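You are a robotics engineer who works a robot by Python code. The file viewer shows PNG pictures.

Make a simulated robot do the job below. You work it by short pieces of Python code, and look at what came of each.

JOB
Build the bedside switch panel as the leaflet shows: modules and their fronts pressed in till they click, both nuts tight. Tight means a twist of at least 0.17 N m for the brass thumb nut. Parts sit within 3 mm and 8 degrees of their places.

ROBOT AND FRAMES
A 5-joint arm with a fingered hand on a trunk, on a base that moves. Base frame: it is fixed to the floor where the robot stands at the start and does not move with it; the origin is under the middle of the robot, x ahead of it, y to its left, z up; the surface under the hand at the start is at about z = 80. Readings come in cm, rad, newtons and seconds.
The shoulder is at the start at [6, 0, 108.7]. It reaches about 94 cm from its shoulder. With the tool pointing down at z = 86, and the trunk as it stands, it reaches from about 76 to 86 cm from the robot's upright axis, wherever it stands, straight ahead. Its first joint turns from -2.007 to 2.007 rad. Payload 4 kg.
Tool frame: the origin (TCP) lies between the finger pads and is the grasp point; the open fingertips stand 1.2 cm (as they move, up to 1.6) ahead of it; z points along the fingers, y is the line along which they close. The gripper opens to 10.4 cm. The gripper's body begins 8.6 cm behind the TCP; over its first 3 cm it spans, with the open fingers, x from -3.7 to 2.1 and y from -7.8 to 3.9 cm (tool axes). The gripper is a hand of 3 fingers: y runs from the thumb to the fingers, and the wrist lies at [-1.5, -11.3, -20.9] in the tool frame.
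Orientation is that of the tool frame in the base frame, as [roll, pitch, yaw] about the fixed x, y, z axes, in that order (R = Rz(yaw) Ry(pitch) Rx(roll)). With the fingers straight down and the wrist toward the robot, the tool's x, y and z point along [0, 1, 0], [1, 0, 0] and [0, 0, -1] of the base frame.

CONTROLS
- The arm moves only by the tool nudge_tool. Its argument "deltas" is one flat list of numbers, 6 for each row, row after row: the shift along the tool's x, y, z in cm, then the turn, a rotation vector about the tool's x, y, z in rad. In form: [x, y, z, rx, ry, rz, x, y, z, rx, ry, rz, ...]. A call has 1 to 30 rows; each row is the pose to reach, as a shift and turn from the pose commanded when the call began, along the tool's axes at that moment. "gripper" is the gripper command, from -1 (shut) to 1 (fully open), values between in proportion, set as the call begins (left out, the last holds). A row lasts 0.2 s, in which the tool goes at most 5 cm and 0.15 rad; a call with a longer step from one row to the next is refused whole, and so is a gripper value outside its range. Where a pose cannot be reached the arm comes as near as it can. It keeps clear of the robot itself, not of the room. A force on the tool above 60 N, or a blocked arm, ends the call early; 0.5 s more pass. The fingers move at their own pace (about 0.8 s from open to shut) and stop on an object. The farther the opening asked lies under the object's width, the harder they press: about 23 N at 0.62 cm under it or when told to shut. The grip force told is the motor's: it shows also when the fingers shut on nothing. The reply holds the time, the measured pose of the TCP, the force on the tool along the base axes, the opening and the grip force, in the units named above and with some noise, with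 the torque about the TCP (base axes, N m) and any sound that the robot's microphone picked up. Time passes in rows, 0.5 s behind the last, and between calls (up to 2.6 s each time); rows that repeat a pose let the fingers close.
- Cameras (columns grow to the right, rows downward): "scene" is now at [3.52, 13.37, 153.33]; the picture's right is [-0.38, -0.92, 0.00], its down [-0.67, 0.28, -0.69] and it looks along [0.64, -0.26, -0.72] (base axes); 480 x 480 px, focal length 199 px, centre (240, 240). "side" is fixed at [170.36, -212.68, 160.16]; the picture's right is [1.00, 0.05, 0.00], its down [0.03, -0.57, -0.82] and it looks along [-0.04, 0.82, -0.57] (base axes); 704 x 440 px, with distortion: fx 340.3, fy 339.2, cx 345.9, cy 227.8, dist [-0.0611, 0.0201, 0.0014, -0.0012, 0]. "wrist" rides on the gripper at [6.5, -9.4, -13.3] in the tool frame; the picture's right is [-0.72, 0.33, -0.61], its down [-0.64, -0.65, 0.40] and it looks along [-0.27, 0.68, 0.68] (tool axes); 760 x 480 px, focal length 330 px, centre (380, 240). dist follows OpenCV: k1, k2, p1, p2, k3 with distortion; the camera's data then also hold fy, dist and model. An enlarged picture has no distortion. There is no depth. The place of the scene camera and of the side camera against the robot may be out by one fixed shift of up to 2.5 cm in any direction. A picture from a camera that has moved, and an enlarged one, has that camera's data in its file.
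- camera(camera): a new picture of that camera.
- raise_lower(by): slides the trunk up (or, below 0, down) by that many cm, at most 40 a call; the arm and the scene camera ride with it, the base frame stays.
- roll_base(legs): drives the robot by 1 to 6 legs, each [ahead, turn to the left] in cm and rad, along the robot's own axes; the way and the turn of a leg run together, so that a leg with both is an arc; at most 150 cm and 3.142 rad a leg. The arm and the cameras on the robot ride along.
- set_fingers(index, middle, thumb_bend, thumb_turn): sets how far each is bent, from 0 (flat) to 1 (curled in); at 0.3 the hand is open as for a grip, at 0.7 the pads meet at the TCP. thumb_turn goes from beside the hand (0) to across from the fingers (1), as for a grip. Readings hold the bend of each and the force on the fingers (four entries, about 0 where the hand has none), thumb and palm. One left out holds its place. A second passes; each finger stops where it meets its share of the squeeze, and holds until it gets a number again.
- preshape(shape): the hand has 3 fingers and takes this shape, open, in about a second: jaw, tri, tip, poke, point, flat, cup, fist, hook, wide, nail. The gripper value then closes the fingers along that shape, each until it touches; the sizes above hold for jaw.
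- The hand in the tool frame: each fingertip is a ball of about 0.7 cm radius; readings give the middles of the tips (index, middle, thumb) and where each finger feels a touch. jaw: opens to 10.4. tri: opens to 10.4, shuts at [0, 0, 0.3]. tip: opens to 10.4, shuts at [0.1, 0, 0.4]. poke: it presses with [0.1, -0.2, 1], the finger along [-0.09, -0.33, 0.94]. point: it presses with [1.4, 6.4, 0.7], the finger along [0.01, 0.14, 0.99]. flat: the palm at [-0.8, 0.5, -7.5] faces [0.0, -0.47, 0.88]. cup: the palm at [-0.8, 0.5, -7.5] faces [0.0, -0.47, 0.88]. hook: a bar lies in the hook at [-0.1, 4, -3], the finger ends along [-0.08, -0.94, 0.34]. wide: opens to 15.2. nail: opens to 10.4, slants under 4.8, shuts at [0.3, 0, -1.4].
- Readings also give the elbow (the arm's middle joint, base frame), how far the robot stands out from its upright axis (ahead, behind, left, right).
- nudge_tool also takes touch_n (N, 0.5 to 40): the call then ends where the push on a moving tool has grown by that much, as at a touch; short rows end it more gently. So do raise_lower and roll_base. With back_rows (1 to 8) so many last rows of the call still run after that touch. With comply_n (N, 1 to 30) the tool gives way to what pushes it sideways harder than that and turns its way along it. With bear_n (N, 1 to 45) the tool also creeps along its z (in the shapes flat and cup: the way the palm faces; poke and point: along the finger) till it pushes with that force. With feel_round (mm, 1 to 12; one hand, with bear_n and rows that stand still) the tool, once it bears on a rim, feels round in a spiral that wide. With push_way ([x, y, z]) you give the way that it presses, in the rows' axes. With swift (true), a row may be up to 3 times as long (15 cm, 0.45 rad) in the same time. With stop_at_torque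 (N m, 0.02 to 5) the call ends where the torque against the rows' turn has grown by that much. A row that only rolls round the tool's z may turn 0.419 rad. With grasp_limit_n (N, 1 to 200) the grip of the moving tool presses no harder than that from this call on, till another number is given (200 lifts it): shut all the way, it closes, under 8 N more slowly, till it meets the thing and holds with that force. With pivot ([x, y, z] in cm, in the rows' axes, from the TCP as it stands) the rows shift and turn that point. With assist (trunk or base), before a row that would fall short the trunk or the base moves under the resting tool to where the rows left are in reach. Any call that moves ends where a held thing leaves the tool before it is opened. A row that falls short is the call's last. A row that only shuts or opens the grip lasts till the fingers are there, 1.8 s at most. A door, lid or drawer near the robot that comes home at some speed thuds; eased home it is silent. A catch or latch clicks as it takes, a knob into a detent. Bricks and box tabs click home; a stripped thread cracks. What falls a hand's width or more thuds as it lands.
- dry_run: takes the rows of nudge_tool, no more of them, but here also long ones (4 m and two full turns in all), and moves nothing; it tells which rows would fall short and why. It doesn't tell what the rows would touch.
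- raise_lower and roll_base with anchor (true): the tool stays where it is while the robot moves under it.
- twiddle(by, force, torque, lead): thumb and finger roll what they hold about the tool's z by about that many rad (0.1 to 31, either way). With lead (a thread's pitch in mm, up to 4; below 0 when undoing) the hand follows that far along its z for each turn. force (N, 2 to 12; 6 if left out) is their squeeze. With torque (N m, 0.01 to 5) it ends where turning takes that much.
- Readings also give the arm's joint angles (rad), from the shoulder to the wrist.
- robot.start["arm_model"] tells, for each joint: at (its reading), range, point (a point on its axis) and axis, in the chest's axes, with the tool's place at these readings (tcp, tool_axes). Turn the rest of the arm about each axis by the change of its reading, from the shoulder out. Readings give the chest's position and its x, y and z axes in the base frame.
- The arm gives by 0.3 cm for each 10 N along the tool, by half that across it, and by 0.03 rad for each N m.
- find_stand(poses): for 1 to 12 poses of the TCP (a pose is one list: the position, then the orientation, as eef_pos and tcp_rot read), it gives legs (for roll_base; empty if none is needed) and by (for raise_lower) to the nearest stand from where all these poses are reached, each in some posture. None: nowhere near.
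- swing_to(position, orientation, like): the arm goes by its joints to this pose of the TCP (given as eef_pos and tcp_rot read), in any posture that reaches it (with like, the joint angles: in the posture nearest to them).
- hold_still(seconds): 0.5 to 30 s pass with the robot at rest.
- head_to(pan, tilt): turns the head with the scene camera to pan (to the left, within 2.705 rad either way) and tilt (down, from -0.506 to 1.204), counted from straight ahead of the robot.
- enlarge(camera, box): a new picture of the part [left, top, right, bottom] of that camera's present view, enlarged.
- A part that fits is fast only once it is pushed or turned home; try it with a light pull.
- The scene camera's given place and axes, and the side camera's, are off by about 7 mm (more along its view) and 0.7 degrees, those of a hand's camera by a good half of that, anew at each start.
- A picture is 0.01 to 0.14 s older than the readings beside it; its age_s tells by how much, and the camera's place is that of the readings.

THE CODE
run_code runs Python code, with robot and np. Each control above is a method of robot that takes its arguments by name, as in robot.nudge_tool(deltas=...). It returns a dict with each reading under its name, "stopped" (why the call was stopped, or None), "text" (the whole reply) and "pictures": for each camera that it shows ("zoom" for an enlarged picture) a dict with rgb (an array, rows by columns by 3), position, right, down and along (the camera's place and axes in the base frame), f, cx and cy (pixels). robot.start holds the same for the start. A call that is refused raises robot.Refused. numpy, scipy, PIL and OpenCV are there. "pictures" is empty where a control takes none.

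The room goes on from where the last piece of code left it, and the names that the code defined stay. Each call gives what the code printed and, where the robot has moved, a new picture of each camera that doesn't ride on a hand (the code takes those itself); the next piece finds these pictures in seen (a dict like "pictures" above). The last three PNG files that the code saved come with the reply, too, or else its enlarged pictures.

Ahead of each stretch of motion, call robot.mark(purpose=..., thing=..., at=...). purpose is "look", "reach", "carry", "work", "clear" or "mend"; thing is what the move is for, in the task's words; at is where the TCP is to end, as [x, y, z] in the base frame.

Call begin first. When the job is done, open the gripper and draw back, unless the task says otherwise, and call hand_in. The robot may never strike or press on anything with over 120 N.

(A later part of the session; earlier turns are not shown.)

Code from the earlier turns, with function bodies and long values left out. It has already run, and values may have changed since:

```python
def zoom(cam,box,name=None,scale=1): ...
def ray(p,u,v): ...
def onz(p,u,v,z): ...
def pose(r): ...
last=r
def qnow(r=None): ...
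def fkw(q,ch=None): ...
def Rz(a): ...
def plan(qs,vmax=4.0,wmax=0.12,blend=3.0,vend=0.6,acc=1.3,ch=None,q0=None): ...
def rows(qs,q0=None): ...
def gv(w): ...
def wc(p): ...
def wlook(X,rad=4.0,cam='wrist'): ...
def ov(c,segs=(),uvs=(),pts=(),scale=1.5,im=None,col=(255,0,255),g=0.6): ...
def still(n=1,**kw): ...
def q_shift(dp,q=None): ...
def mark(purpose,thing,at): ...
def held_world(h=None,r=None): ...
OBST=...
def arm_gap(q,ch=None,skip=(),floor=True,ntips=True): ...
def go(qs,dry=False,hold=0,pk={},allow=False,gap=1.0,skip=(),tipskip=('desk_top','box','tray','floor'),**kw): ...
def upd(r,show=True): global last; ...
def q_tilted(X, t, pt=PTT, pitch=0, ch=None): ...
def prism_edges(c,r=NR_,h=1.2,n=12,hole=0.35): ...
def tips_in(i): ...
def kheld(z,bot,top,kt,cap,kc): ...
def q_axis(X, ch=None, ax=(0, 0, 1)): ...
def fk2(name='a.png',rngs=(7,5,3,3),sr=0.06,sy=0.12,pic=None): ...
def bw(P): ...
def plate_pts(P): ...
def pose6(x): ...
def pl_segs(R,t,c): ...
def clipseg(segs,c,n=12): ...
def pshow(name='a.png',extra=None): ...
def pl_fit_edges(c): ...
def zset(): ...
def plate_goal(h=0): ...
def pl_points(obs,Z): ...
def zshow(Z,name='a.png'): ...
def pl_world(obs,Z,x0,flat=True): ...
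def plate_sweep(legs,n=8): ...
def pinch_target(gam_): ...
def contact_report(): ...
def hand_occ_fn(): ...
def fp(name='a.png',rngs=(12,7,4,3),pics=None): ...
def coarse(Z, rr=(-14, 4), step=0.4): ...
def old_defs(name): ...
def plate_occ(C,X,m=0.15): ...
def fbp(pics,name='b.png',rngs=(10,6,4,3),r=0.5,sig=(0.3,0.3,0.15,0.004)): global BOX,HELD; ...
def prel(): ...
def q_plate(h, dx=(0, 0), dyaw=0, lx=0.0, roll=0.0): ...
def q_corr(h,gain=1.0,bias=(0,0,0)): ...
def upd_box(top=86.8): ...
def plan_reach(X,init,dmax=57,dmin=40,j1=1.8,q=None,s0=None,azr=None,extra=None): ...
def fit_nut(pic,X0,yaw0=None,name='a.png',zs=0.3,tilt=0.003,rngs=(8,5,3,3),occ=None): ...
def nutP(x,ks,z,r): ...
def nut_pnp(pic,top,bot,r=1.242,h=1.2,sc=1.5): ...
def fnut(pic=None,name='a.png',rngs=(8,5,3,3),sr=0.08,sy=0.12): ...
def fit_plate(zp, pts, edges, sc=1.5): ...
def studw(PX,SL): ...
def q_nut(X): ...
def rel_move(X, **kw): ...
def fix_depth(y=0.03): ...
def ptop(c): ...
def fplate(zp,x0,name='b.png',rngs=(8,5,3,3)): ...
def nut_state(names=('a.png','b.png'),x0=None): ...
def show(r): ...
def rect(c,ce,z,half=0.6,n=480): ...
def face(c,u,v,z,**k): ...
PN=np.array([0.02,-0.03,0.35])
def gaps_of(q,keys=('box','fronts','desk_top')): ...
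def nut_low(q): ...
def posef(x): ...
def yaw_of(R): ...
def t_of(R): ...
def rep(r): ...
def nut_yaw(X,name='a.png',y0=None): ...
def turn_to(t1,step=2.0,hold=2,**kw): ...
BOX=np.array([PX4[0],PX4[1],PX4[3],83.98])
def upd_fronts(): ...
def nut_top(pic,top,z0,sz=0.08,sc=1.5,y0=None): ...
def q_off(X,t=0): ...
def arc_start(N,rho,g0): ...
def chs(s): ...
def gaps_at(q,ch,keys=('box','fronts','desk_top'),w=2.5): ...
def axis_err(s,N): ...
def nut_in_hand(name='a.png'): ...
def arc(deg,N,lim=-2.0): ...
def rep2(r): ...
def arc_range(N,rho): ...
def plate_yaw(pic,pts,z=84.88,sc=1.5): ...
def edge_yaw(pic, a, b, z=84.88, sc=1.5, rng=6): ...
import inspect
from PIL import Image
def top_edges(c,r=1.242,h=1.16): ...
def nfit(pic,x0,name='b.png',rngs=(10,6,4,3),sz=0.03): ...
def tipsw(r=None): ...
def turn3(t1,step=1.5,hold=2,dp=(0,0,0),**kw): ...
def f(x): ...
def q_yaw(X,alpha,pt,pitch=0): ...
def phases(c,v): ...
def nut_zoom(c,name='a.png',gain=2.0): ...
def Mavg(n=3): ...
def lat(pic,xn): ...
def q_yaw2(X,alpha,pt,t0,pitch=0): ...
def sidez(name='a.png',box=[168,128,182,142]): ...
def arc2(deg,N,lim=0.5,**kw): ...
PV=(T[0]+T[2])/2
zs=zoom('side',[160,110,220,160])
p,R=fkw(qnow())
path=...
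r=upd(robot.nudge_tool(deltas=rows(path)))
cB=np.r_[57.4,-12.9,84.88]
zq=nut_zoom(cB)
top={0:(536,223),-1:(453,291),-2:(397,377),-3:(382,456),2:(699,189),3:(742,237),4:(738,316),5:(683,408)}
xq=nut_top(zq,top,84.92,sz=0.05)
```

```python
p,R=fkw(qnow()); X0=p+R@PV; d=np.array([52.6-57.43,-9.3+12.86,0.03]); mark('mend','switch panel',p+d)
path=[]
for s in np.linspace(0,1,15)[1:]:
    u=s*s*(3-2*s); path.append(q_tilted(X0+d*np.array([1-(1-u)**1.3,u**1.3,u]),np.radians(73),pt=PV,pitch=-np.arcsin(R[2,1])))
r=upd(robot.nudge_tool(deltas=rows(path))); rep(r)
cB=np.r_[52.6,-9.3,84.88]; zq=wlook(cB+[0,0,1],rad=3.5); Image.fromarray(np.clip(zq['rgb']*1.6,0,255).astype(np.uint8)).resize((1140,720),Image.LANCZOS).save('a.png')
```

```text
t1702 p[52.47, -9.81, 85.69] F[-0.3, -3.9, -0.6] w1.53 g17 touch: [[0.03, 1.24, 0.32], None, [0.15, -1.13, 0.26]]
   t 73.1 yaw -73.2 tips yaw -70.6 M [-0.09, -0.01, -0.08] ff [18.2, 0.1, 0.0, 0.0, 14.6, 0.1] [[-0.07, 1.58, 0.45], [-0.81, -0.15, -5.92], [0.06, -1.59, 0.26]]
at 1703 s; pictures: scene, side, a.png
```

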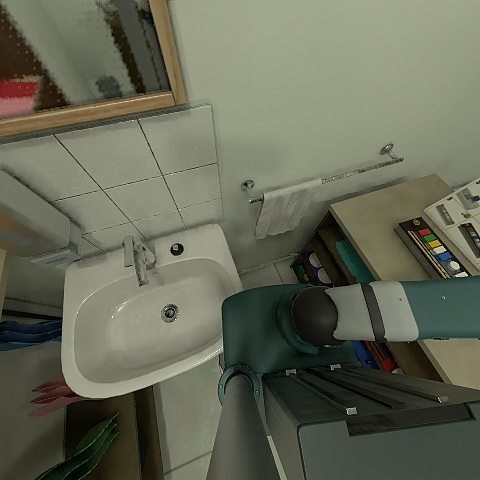

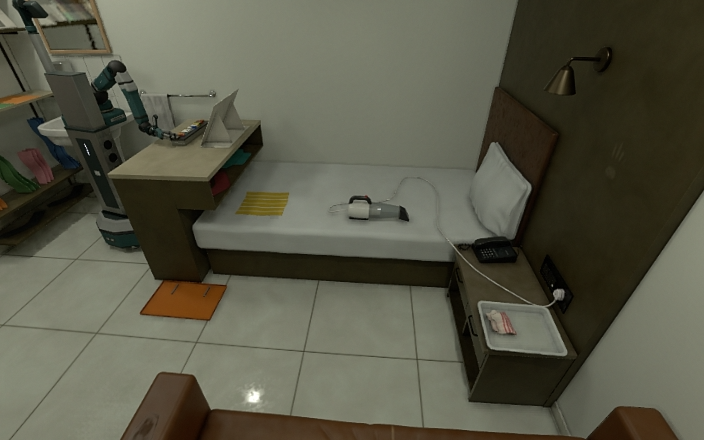

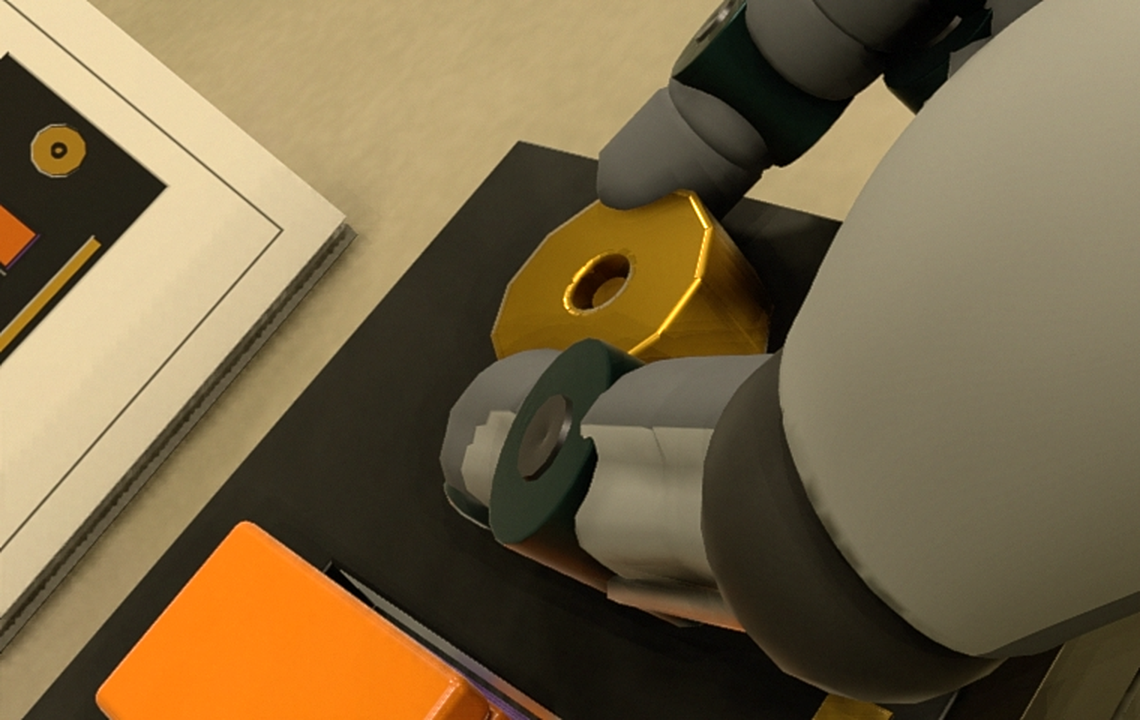

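```python
mark('clear','brass thumb nut (stud 2)',pose(last)[0]+[0,0,4])
r=still(2,gripper=gv(2.9)); rep(r)
cB=np.r_[52.6,-9.7,84.88]; zq=nut_zoom(cB,gain=1.8); zw=wlook(cB+[0,0,1],rad=4.5)
xn=nfit(zq,np.r_[52.6,-9.7,84.88,np.radians(42.5)],rngs=(24,16,10,6,4,3),sz=0.02)
```

```text
t1704 p[52.37, -9.78, 85.81] F[-0.05, -1.36, -0.2] w2.63 g0
   t 72.9 yaw -73.1 tips yaw -70.6 M [0.01, 0.01, 0.0] ff [0.1, 0.0, 0.0, 0.1, 0.1, 0.0] [[0.05, 2.35, 0.53], [-0.86, -0.34, -4.9], [0.02, -2.22, 0.33]]
nut [52.7   -9.972 84.853] vertex 42.76 205 0.68 [0.02  0.008 0.014 0.018]
at 1704 s; pictures: scene, side, a.png, b.png
```

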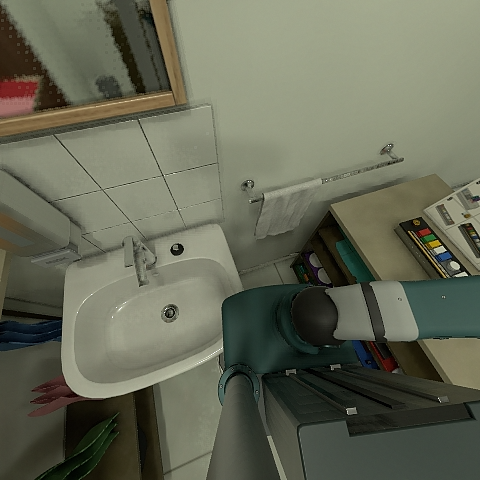

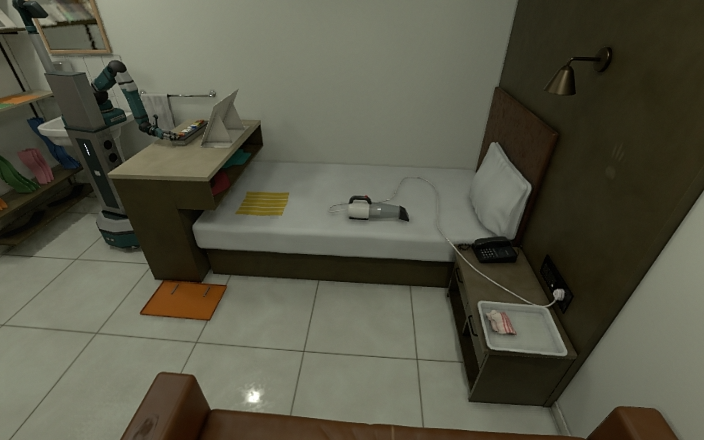

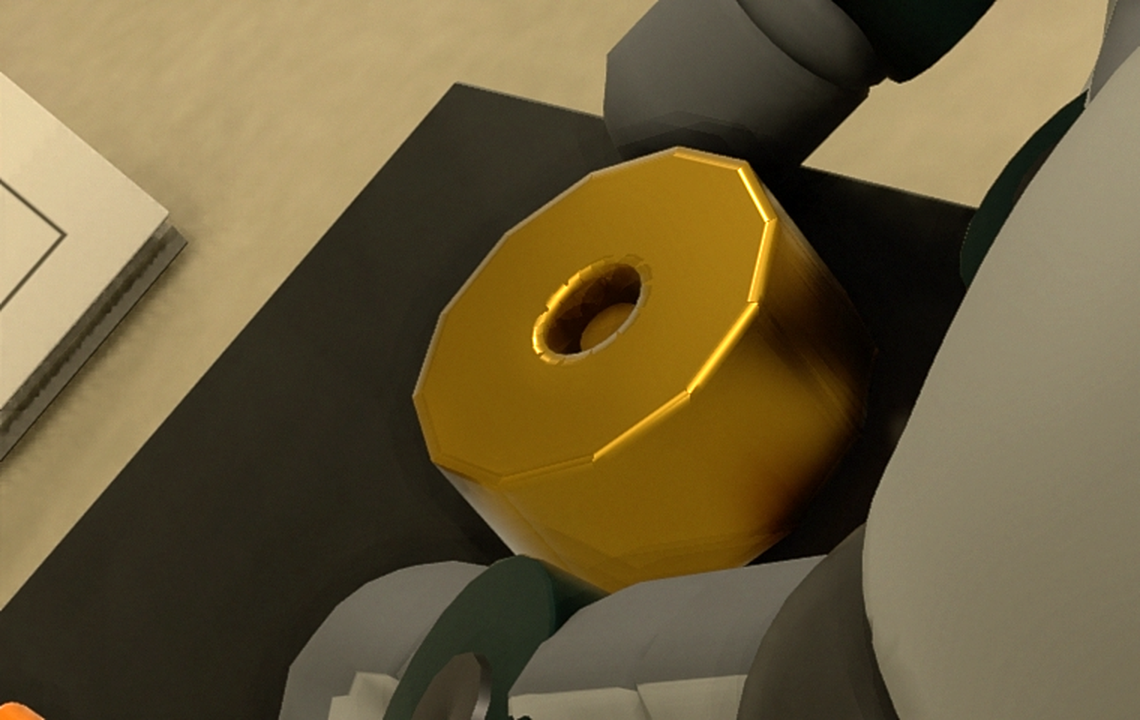

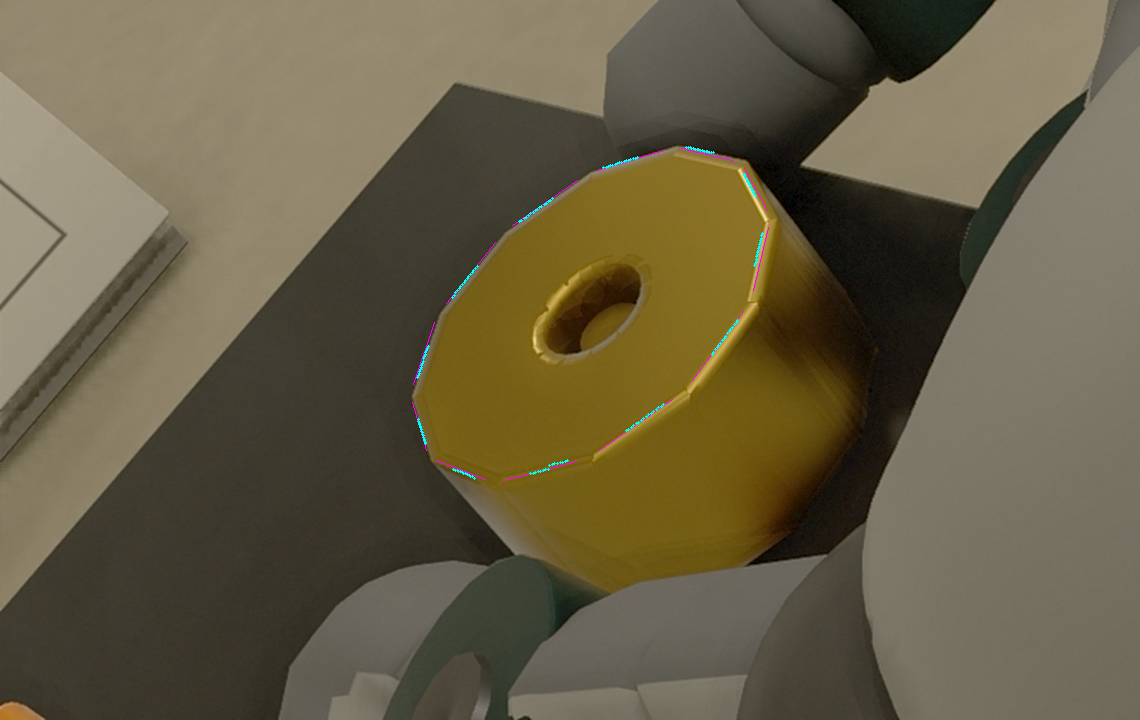

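```python
top={0:(591,173),-1:(505,233),-2:(440,314),-3:(413,397),-4:(431,461),1:(677,147),2:(745,160),3:(776,219),4:(759,303),5:(692,394),6:(596,462),7:(499,483)}
xq=nut_top(zq,top,84.9,sz=0.05)
xq2=nut_top(zq,{k:v for k,v in top.items() if k in(0,-1,-2,-3,2,3,4,5)},84.9,sz=0.05)
print(edge_yaw(zq,(5,604),(450,90)),edge_yaw(zq,(463,84),(598,116)),edge_yaw(zq,(806,167),(970,208)))
```

```text
nut [52.499 -9.905 84.935] vertex 0 at -47.0 res 0.70
nut [52.484 -9.898 84.946] vertex 0 at -47.1 res 0.63
-3.2013042215809264 -3.0179924293992144 -3.4017777466709447
at 1704 s; pictures: none, as the robot has not moved
```

```python
cB=np.r_[52.5,-9.9,84.88]; BOX[2]=np.radians(-3.2); BOX[:2]=cB[:2]-(Rz(BOX[2])@[0.128,-16.965,0])[:2]; upd_box(84.8); upd_fronts()
cA=np.r_[bw([0.08,17.05,0])[:2],84.88]; print(BOX,cA)
mark('reach','brass thumb nut (stud 1)',cA+[0,0,1.0])
q1=q_shift([0,0,3.8]); q2=q_tilted(np.r_[53,5,92.0],np.radians(35),pt=PN); q3=q_tilted(cA+[0,-0.5,5.2],np.radians(-20),pt=PN)
path=plan([q1,q2,q3],blend=2.0); print(len(path),min(arm_gap(q) for q in path[2:]))
r=go([q1,q2,q3],gap=-9,skip=('box','fronts'),pk=dict(blend=2.0),gripper=gv(3.2)); rep(r)
zp=wlook(cA+[0,0,1.0],rad=4.5); Image.fromarray(np.clip(zp['rgb']*1.6,0,255).astype(np.uint8)).resize((1140,720),Image.LANCZOS).save('a.png')
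xn=nfit(zp,np.r_[cA[:2],84.93,0],rngs=(24,16,10,6,4,3),sz=0.005)
```

```text
[53.319  7.046 -0.056 83.98 ] [54.351 24.065 84.88 ]
25 (2.5, 'fronts', 'thumb')
t1709 p[54.53, 23.58, 90.51] F[0.6, -0.1, 0.1] w3.01 g0
   t -20.2 yaw 38.6 tips yaw 39.3 M [-0.01, 0.02, -0.04] ff [0.0, 0.0, 0.0, 0.1, 0.1, 0.1] [[0.05, 2.36, 0.41], [-0.87, -0.45, -4.73], [-0.03, -2.43, 0.36]]
nut [54.832 24.003 84.937] vertex 8.43 208 1.0 [0.006 0.003 0.005 0.032]
at 1709 s; pictures: scene, side, a.png, b.png
```

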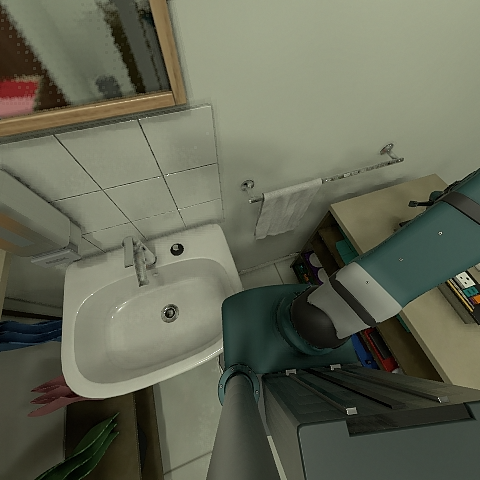

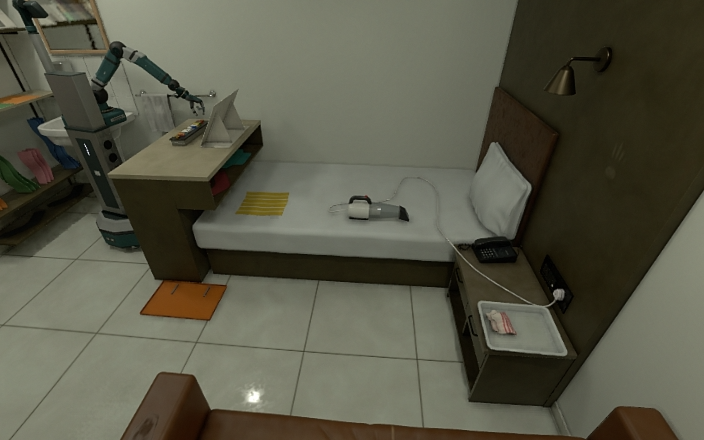

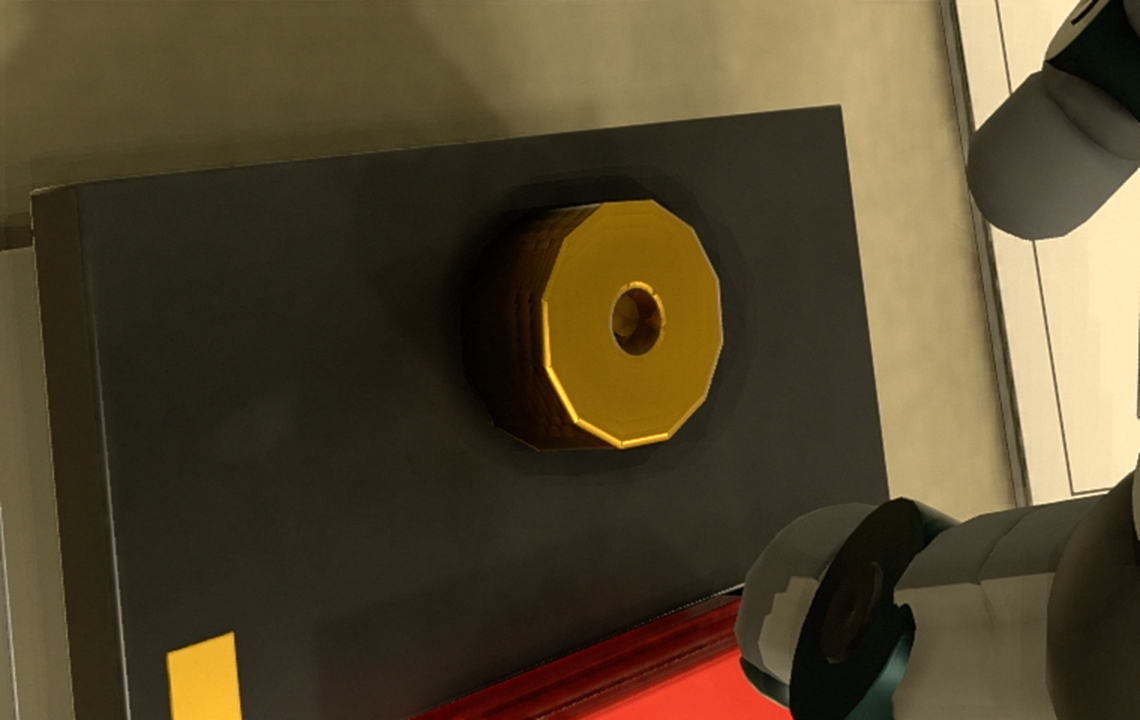

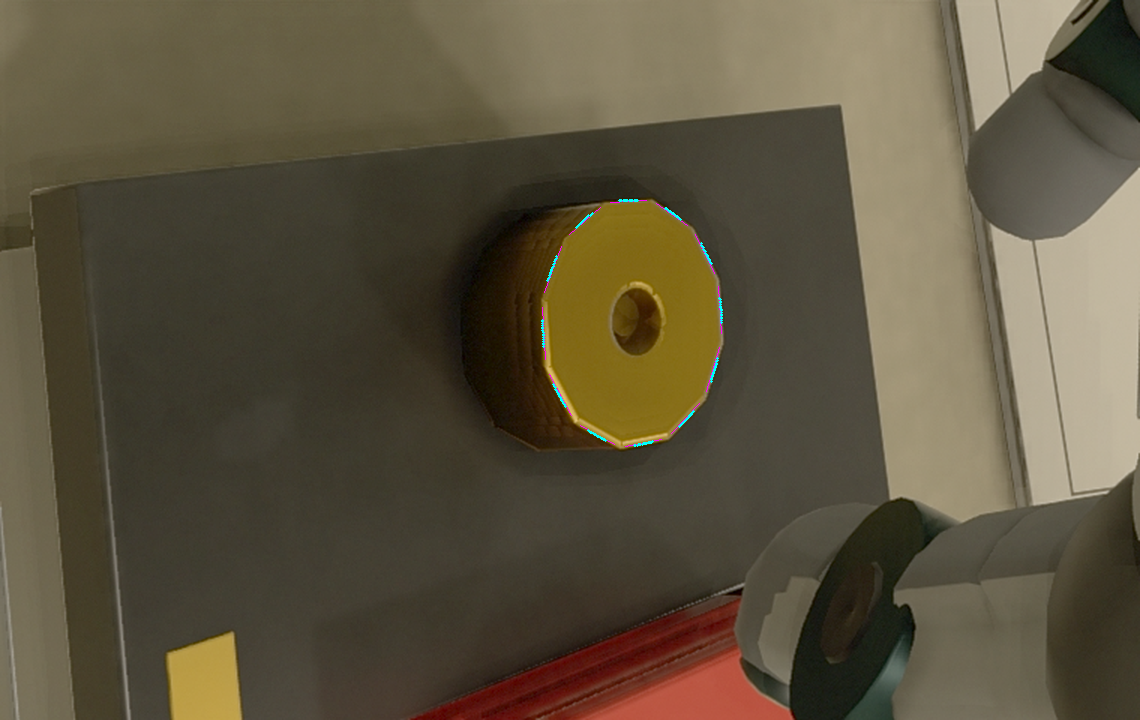

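```python
c=wc(zp)
for z in(84.75,84.9,85.05):
    A,B=onz(c,840.5/1.5,105/1.5,z),onz(c,78/1.5,185/1.5,z); print(z,A.round(2),B.round(2),np.linalg.norm(A-B).round(3),((A+B)/2).round(2))
print(edge_yaw(zp,(90,184),(835,106)),edge_yaw(zp,(841,112),(889,495)))
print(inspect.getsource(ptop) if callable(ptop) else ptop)
cA=np.r_[xn[:2],84.88]
for t in(-68,-72):
    q=q_tilted(cA+[0,0,0.75],np.radians(t),pt=PN); print(t,yaw_of(fkw(q)[1]),q.round(2),gaps_of(q))
```

```text
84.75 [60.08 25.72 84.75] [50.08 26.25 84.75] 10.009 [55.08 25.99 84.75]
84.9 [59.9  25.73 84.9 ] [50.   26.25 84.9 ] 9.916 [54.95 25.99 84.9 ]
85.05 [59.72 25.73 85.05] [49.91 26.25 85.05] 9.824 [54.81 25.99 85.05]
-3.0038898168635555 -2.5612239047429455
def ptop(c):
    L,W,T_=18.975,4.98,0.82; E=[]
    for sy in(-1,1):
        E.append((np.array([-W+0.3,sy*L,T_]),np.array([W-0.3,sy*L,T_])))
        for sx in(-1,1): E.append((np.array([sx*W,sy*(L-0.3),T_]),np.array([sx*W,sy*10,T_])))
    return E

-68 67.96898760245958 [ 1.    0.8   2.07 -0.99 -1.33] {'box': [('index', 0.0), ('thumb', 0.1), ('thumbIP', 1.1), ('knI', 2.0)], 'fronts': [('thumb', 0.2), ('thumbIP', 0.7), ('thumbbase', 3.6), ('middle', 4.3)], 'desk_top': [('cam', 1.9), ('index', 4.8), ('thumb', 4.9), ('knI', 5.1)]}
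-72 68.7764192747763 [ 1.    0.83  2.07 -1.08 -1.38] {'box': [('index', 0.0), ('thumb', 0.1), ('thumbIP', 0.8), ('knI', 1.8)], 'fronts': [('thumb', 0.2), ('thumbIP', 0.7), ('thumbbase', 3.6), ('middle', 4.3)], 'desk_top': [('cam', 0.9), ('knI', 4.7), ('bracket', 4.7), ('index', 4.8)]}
at 1709 s; pictures: none, as the robot has not moved
```

```python
cA=np.r_[54.9,24.0,84.88]
q=q_tilted(cA+[0,0,2.5],np.radians(-68),pt=PN)
r=go([q],gap=0.5,skip=('box','fronts'),hold=1,gripper=gv(3.1)); rep(r)
zp=wlook(cA+[0,0,1.2],rad=4.5); c=dict(wc(zp)); c['rgb']=np.clip(zp['rgb']*1.6,0,255).astype(np.uint8)
def nut_segs(x,cam):
    R_=Rz(x[3]); return [(R_@a+x[:3],R_@b+x[:3]) for a,b in prism_edges(R_.T@(cam['position']-x[:3]))]
ov(c,nut_segs(np.r_[cA[:2],84.87,xn[3]],c)).save('a.png')
```

```text
t1712 p[54.45, 24.27, 87.5] F[0.1, 0.6, -1.2] w2.87 g0
   t -67.6 yaw 68.0 tips yaw 67.4 M [0.01, -0.02, 0.0] ff [0.0, 0.0, 0.0, 0.1, 0.0, 0.1] [[0.05, 2.36, 0.41], [-0.87, -0.45, -4.73], [-0.04, -2.34, 0.32]]
at 1712 s; pictures: scene, side, a.png
```

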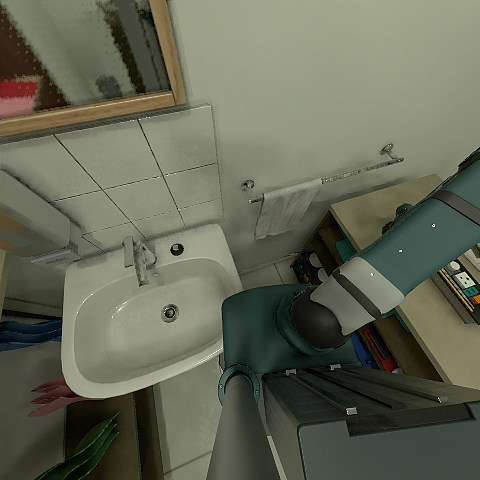

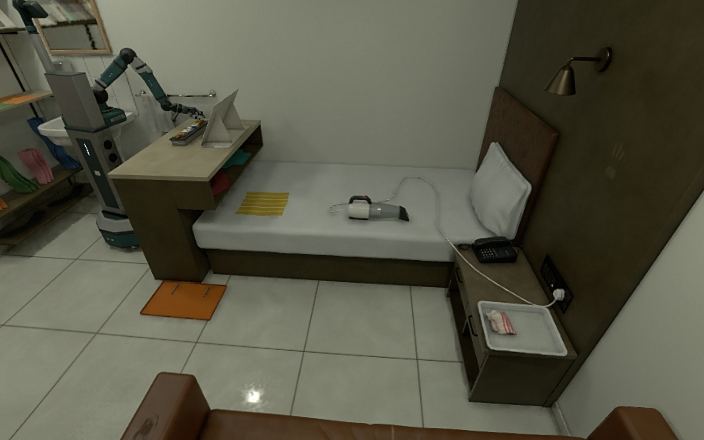

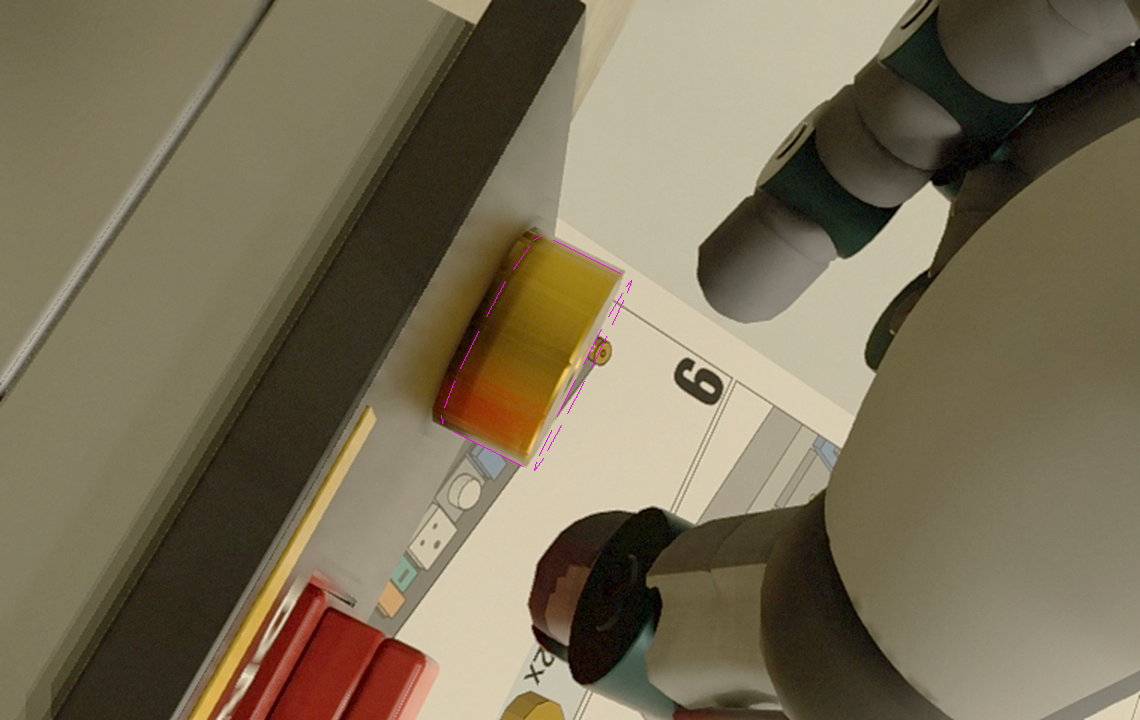

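```python
cA=np.r_[55.0,24.0,84.76]; p,R=pose(zp['read']); PC=np.array([0.02,0.0,0.36]); d=cA+[0,0,0.85]-(p+R@PC); print(d)
S=[0.3,0.58,0.8,0.92,1.0,1.0]
r=upd(robot.nudge_tool(deltas=rows([q_shift(d*np.array([1,1,s]) if s>0.5 else d*s) for s in S]),touch_n=2)); rep(r); print(tipsw()-cA)
zp=wlook(cA+[0,0,1.0],rad=3.5); c=dict(wc(zp)); c['rgb']=np.clip(zp['rgb']*1.6,0,255).astype(np.uint8)
ov(c,nut_segs(np.r_[cA,xn[3]],c)).save('a.png')
zs=zoom('side',[192,108,208,124]); Image.fromarray(np.clip(zs['rgb']*1.8,0,255).astype(np.uint8)).resize((1100,688),Image.LANCZOS).save('b.png')
```

```text
[ 0.249 -0.148 -1.734]
t1713 p[54.67, 24.19, 85.87] F[0.0, 0.3, 0.3] w2.87 g0
   t -67.8 yaw 67.8 tips yaw 67.2 M [0.03, 0.0, 0.03] ff [0.1, 0.0, 0.0, 0.0, 0.0, 0.0] [[0.05, 2.36, 0.41], [-0.87, -0.45, -4.73], [-0.04, -2.34, 0.32]]
[[ 0.897  2.238  0.906]
 [-4.25   1.31   3.701]
 [-0.927 -2.094  1.03 ]]
at 1713 s; pictures: scene, side, a.png, b.png
```

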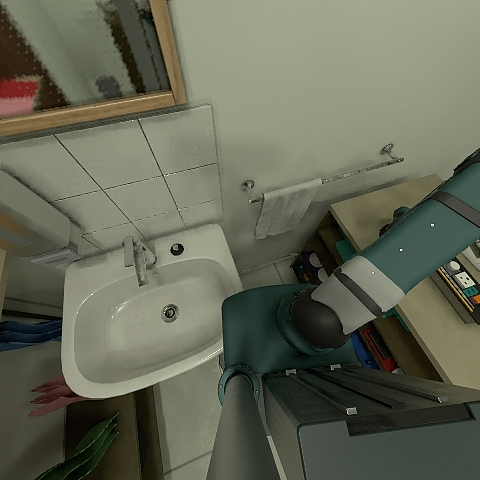

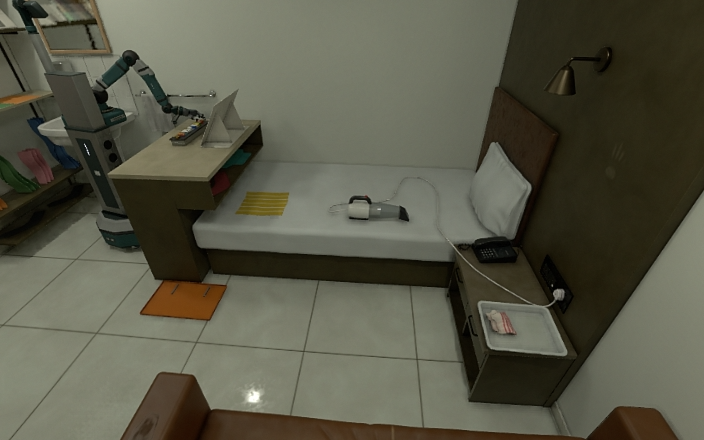

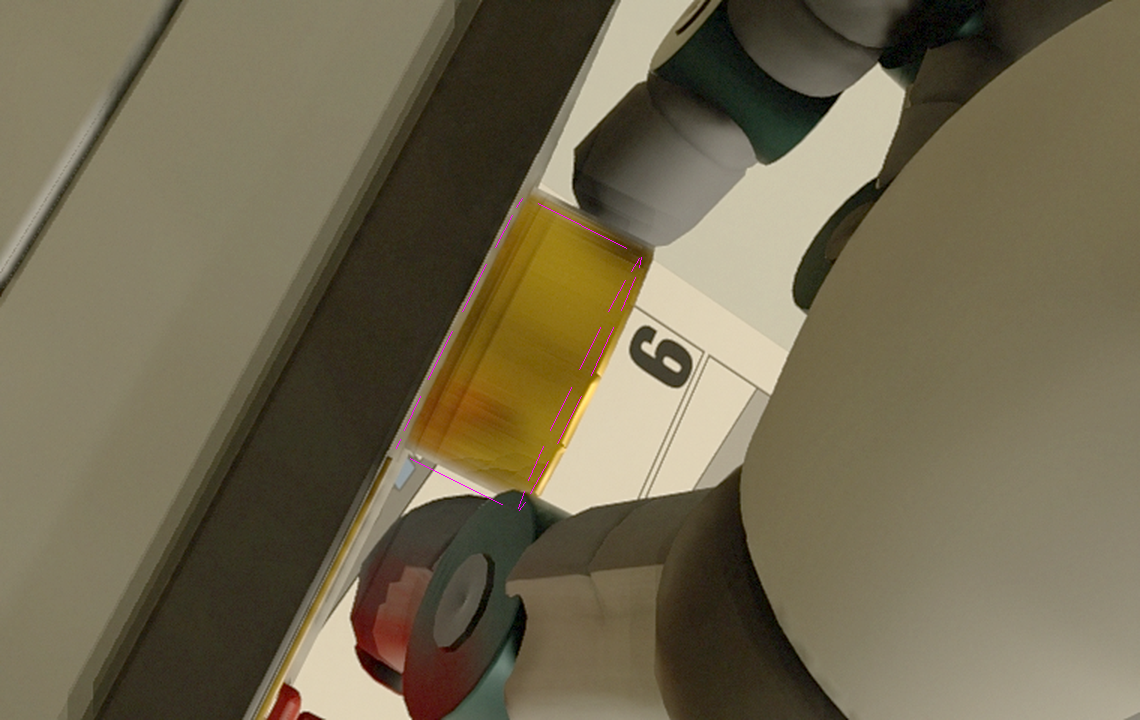

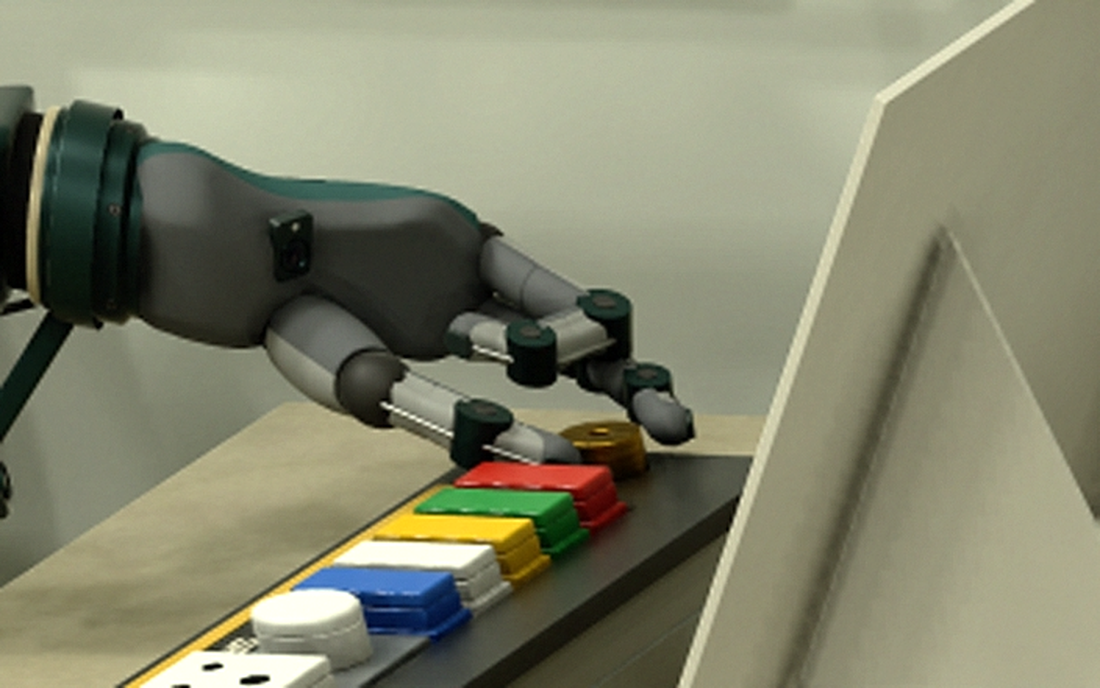

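```python
q=q_shift([0,0,-0.09])
r=upd(robot.nudge_tool(deltas=rows([q]*3),gripper=-1,grasp_limit_n=6.5)); rep(r)
if r['grasp_force']<4: r=still(2); rep(r)
assert 1.5<r['width']<2.35 and r['touch'][0] is not None and r['touch'][2] is not None
spot=np.array([42.0,20.0,80.0]); mark('carry','brass thumb nut (stud 1)',spot+[0,0,1.5])
r=upd(robot.nudge_tool(deltas=rows([q_shift([0,0,z]) for z in(0.25,0.65,1.15,1.7)]))); rep(r)
zp=wlook(cA+[0,0,2.0],rad=3.5); c=dict(wc(zp)); Image.fromarray(np.clip(zp['rgb']*1.6,0,255).astype(np.uint8)).resize((1140,720),Image.LANCZOS).save('a.png')
```

```text
t1715 p[54.82, 24.21, 85.71] F[1.27, -1.08, 0.76] w1.56 g6 touch: [[0.15, 1.11, 0.21], None, [0.13, -1.3, 0.01]]
   t -67.7 yaw 67.8 tips yaw 68.3 M [-0.01, 0.01, -0.01] ff [6.0, 0.0, 0.0, 0.1, 6.5, 0.0] [[0.01, 1.47, 0.33], [-0.86, -0.4, -5.6], [-0.01, -1.6, 0.35]]
t1716 p[54.72, 24.14, 87.33] F[0.6, 0.4, -0.9] w1.53 g7 touch: [[0.13, 1.18, 0.11], None, [0.07, -1.22, -0.01]]
   t -67.7 yaw 67.8 tips yaw 68.3 M [0.02, -0.03, 0.0] ff [6.1, 0.1, 0.0, 0.0, 6.0, 0.0] [[0.01, 1.47, 0.33], [-0.92, -0.35, -5.82], [-0.01, -1.6, 0.35]]
at 1716 s; pictures: scene, side, a.png
```

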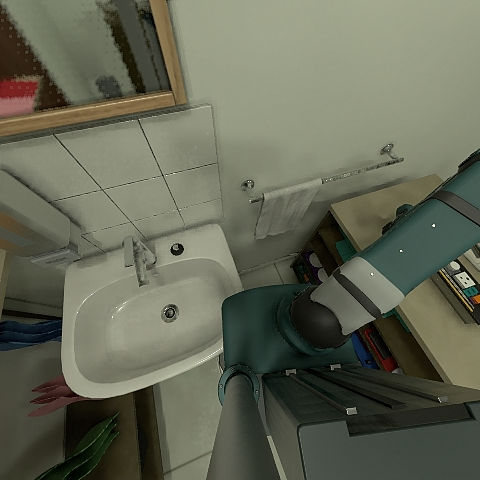

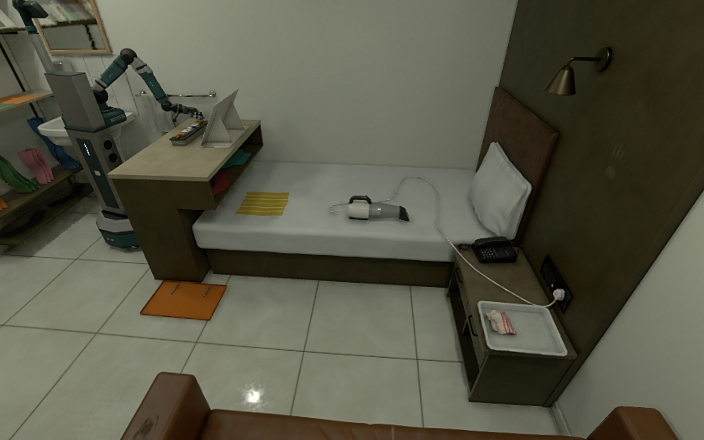

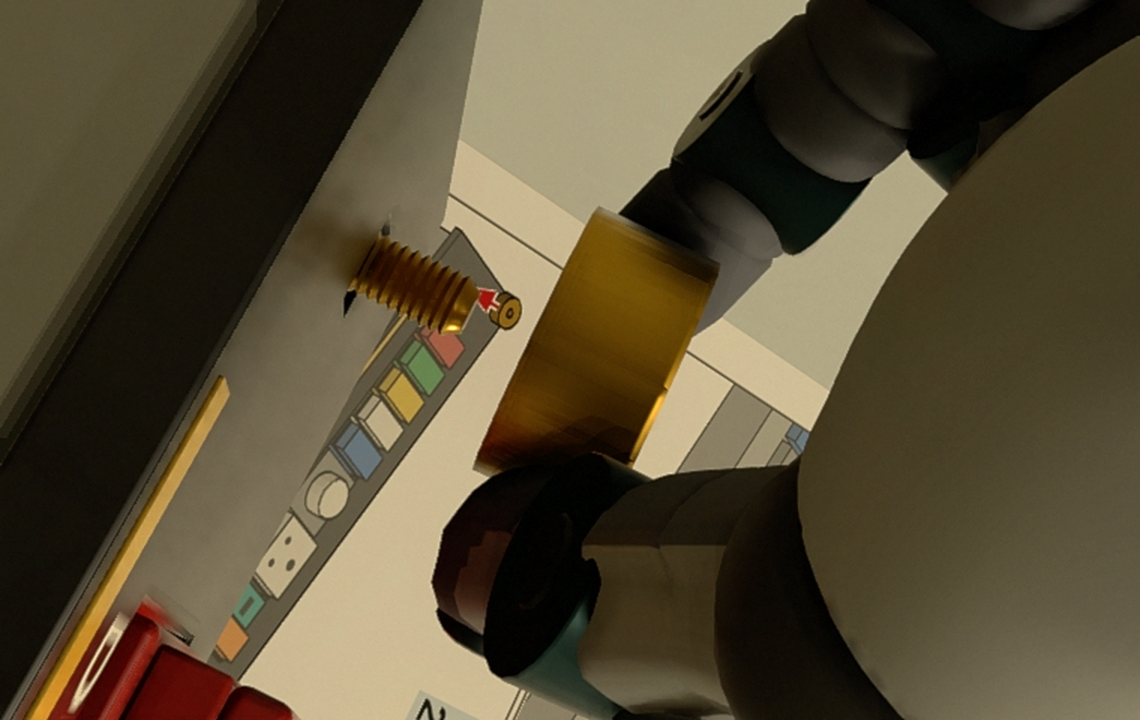

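```python
p,R=pose(zp['read']); cam=wc(zp)
# silhouette corners of the nut seen edge-on: left-top, left-bottom, right-top, right-bottom
U=np.array([(720,266),(598,207),(634,466),(474,469)])/1.5
for uv in U: o,d=ray(cam,*uv); print((R.T@d/np.linalg.norm(d)).round(3))
HELD=dict(n='nutA',R=R.T@Rz(xn[3]),t=R.T@(np.array([54.6,24.1,86.45])-p)); print(HELD['t'])
fnut(zp,name='a.png',rngs=(30,20,12,6,4,3),sr=0.05,sy=0.5); print(held_world()[1])
zs=zoom('side',[192,108,208,124]); Image.fromarray(np.clip(zs['rgb']*1.8,0,255).astype(np.uint8)).resize((1100,688),Image.LANCZOS).save('b.png')
```

```text
[-0.361  0.576  0.734]
[-0.297  0.576  0.761]
[-0.386  0.485  0.785]
[-0.328  0.454  0.828]
[ 0.851 -0.08   0.245]
held origin [1.015 0.412 0.053] centre [ 0.284  0.393 -0.271] axis [-0.914 -0.024 -0.405] change [ 0.17  0.47 -0.21] [-0.8 -1.9 58.5] 134 0.79 [0.025 0.033 0.056 0.005 0.003 0.094]
[54.563 24.645 86.369]
at 1716 s; pictures: a.png, b.png
```

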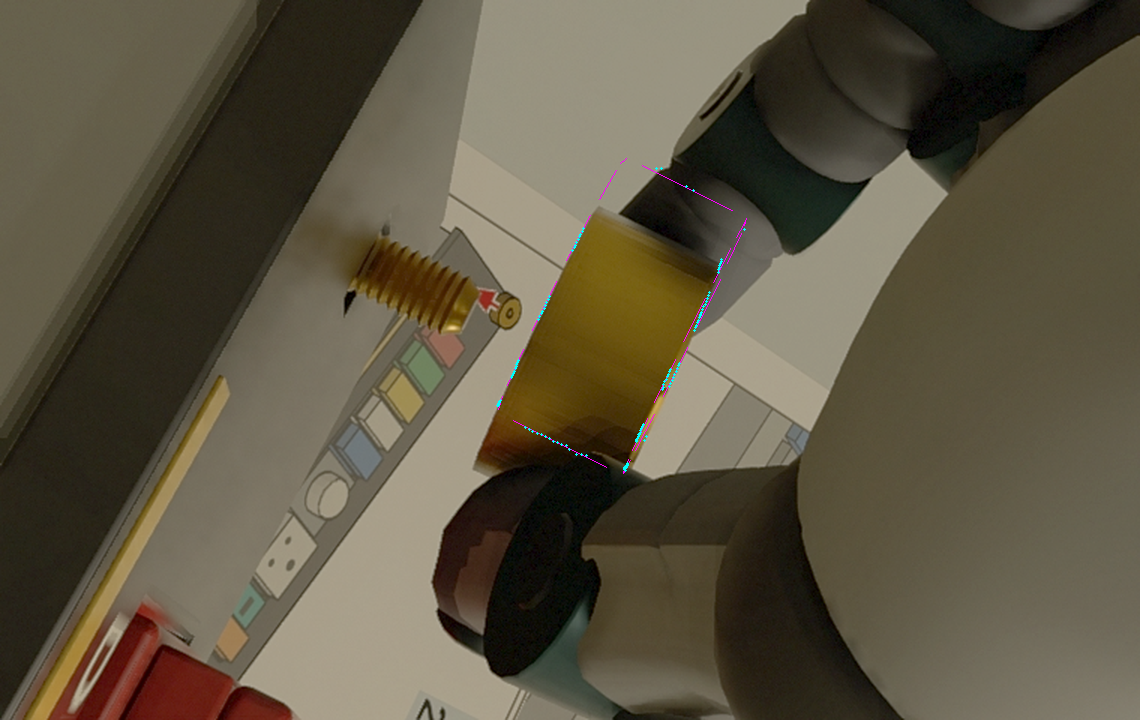

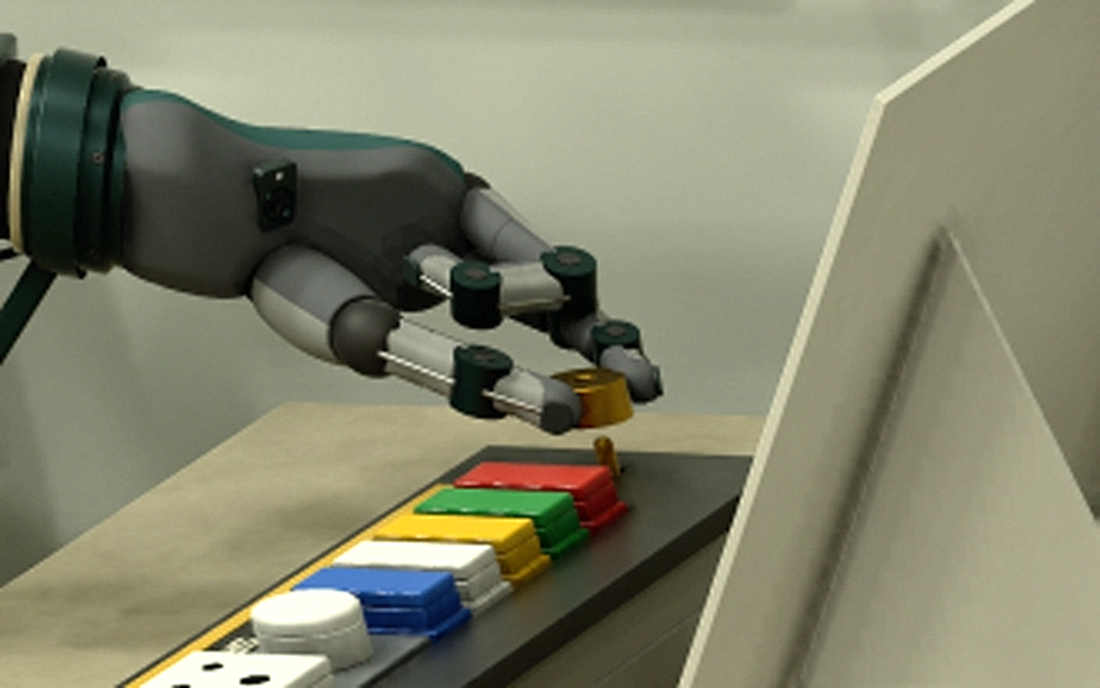

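```python
HELD=dict(n='nutA',R=HELD['R'],t=np.array([1.02,-0.05,-0.03]))
W=[((47.3,23.5,87.1),-63),((43.3,22.2,83.8),-44),((42.2,21,82.4),0),((41.8,20.5,81.75),62)]
qs=[q_tilted(np.array(X),np.radians(t),pt=PN) for X,t in W]
path=plan(qs,wmax=0.14,blend=1.5,acc=1.6); print(len(path)); print([arm_gap(q) for q in path[::3]]); print(gaps_of(qs[-1],keys=('desk_top',)))
ok=all(arm_gap(q)[0]>0.3 for q in path)
if ok:
    r=go(qs,gap=0.2,pk=dict(wmax=0.14,blend=1.5,acc=1.6)); rep(r)
    zp=wlook(pose(last)[0],rad=3.5); Image.fromarray(np.clip(zp['rgb']*1.6,0,255).astype(np.uint8)).resize((1140,720),Image.LANCZOS).save('a.png')
    zs=zoom('side',[168,118,184,134]); Image.fromarray(np.clip(zs['rgb']*1.8,0,255).astype(np.uint8)).resize((1100,688),Image.LANCZOS).save('b.png')
```

```text
25
[(0.9, 'fronts', 'thumb'), (2.6, 'box', 'index'), (2.7, 'desk_top', 'thumb'), (2.0, 'desk_top', 'thumb'), (1.6, 'desk_top', 'thumb'), (1.2, 'desk_top', 'thumb'), (1.0, 'desk_top', 'thumb'), (0.9, 'desk_top', 'thumb'), (0.9, 'desk_top', 'thumb')]
{'desk_top': [('index', 0.9), ('thumb', 1.0), ('knM', 1.3), ('thumbIP', 2.3)]}
t1722 p[41.6, 20.26, 81.94] F[-0.6, 0.2, -0.4] w1.70 g6 touch: [[0.15, 1.16, 0.25], None, [0.01, -1.22, -0.06]]
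   t 62.3 yaw -40.6 tips yaw -37.2 M [0.04, -0.02, 0.01] ff [6.0, 0.1, 0.1, 0.0, 6.1, 0.1] [[0.01, 1.47, 0.33], [-0.92, -0.35, -5.82], [-0.17, -1.7, 0.21]]
at 1722 s; pictures: scene, side, a.png, b.png
```

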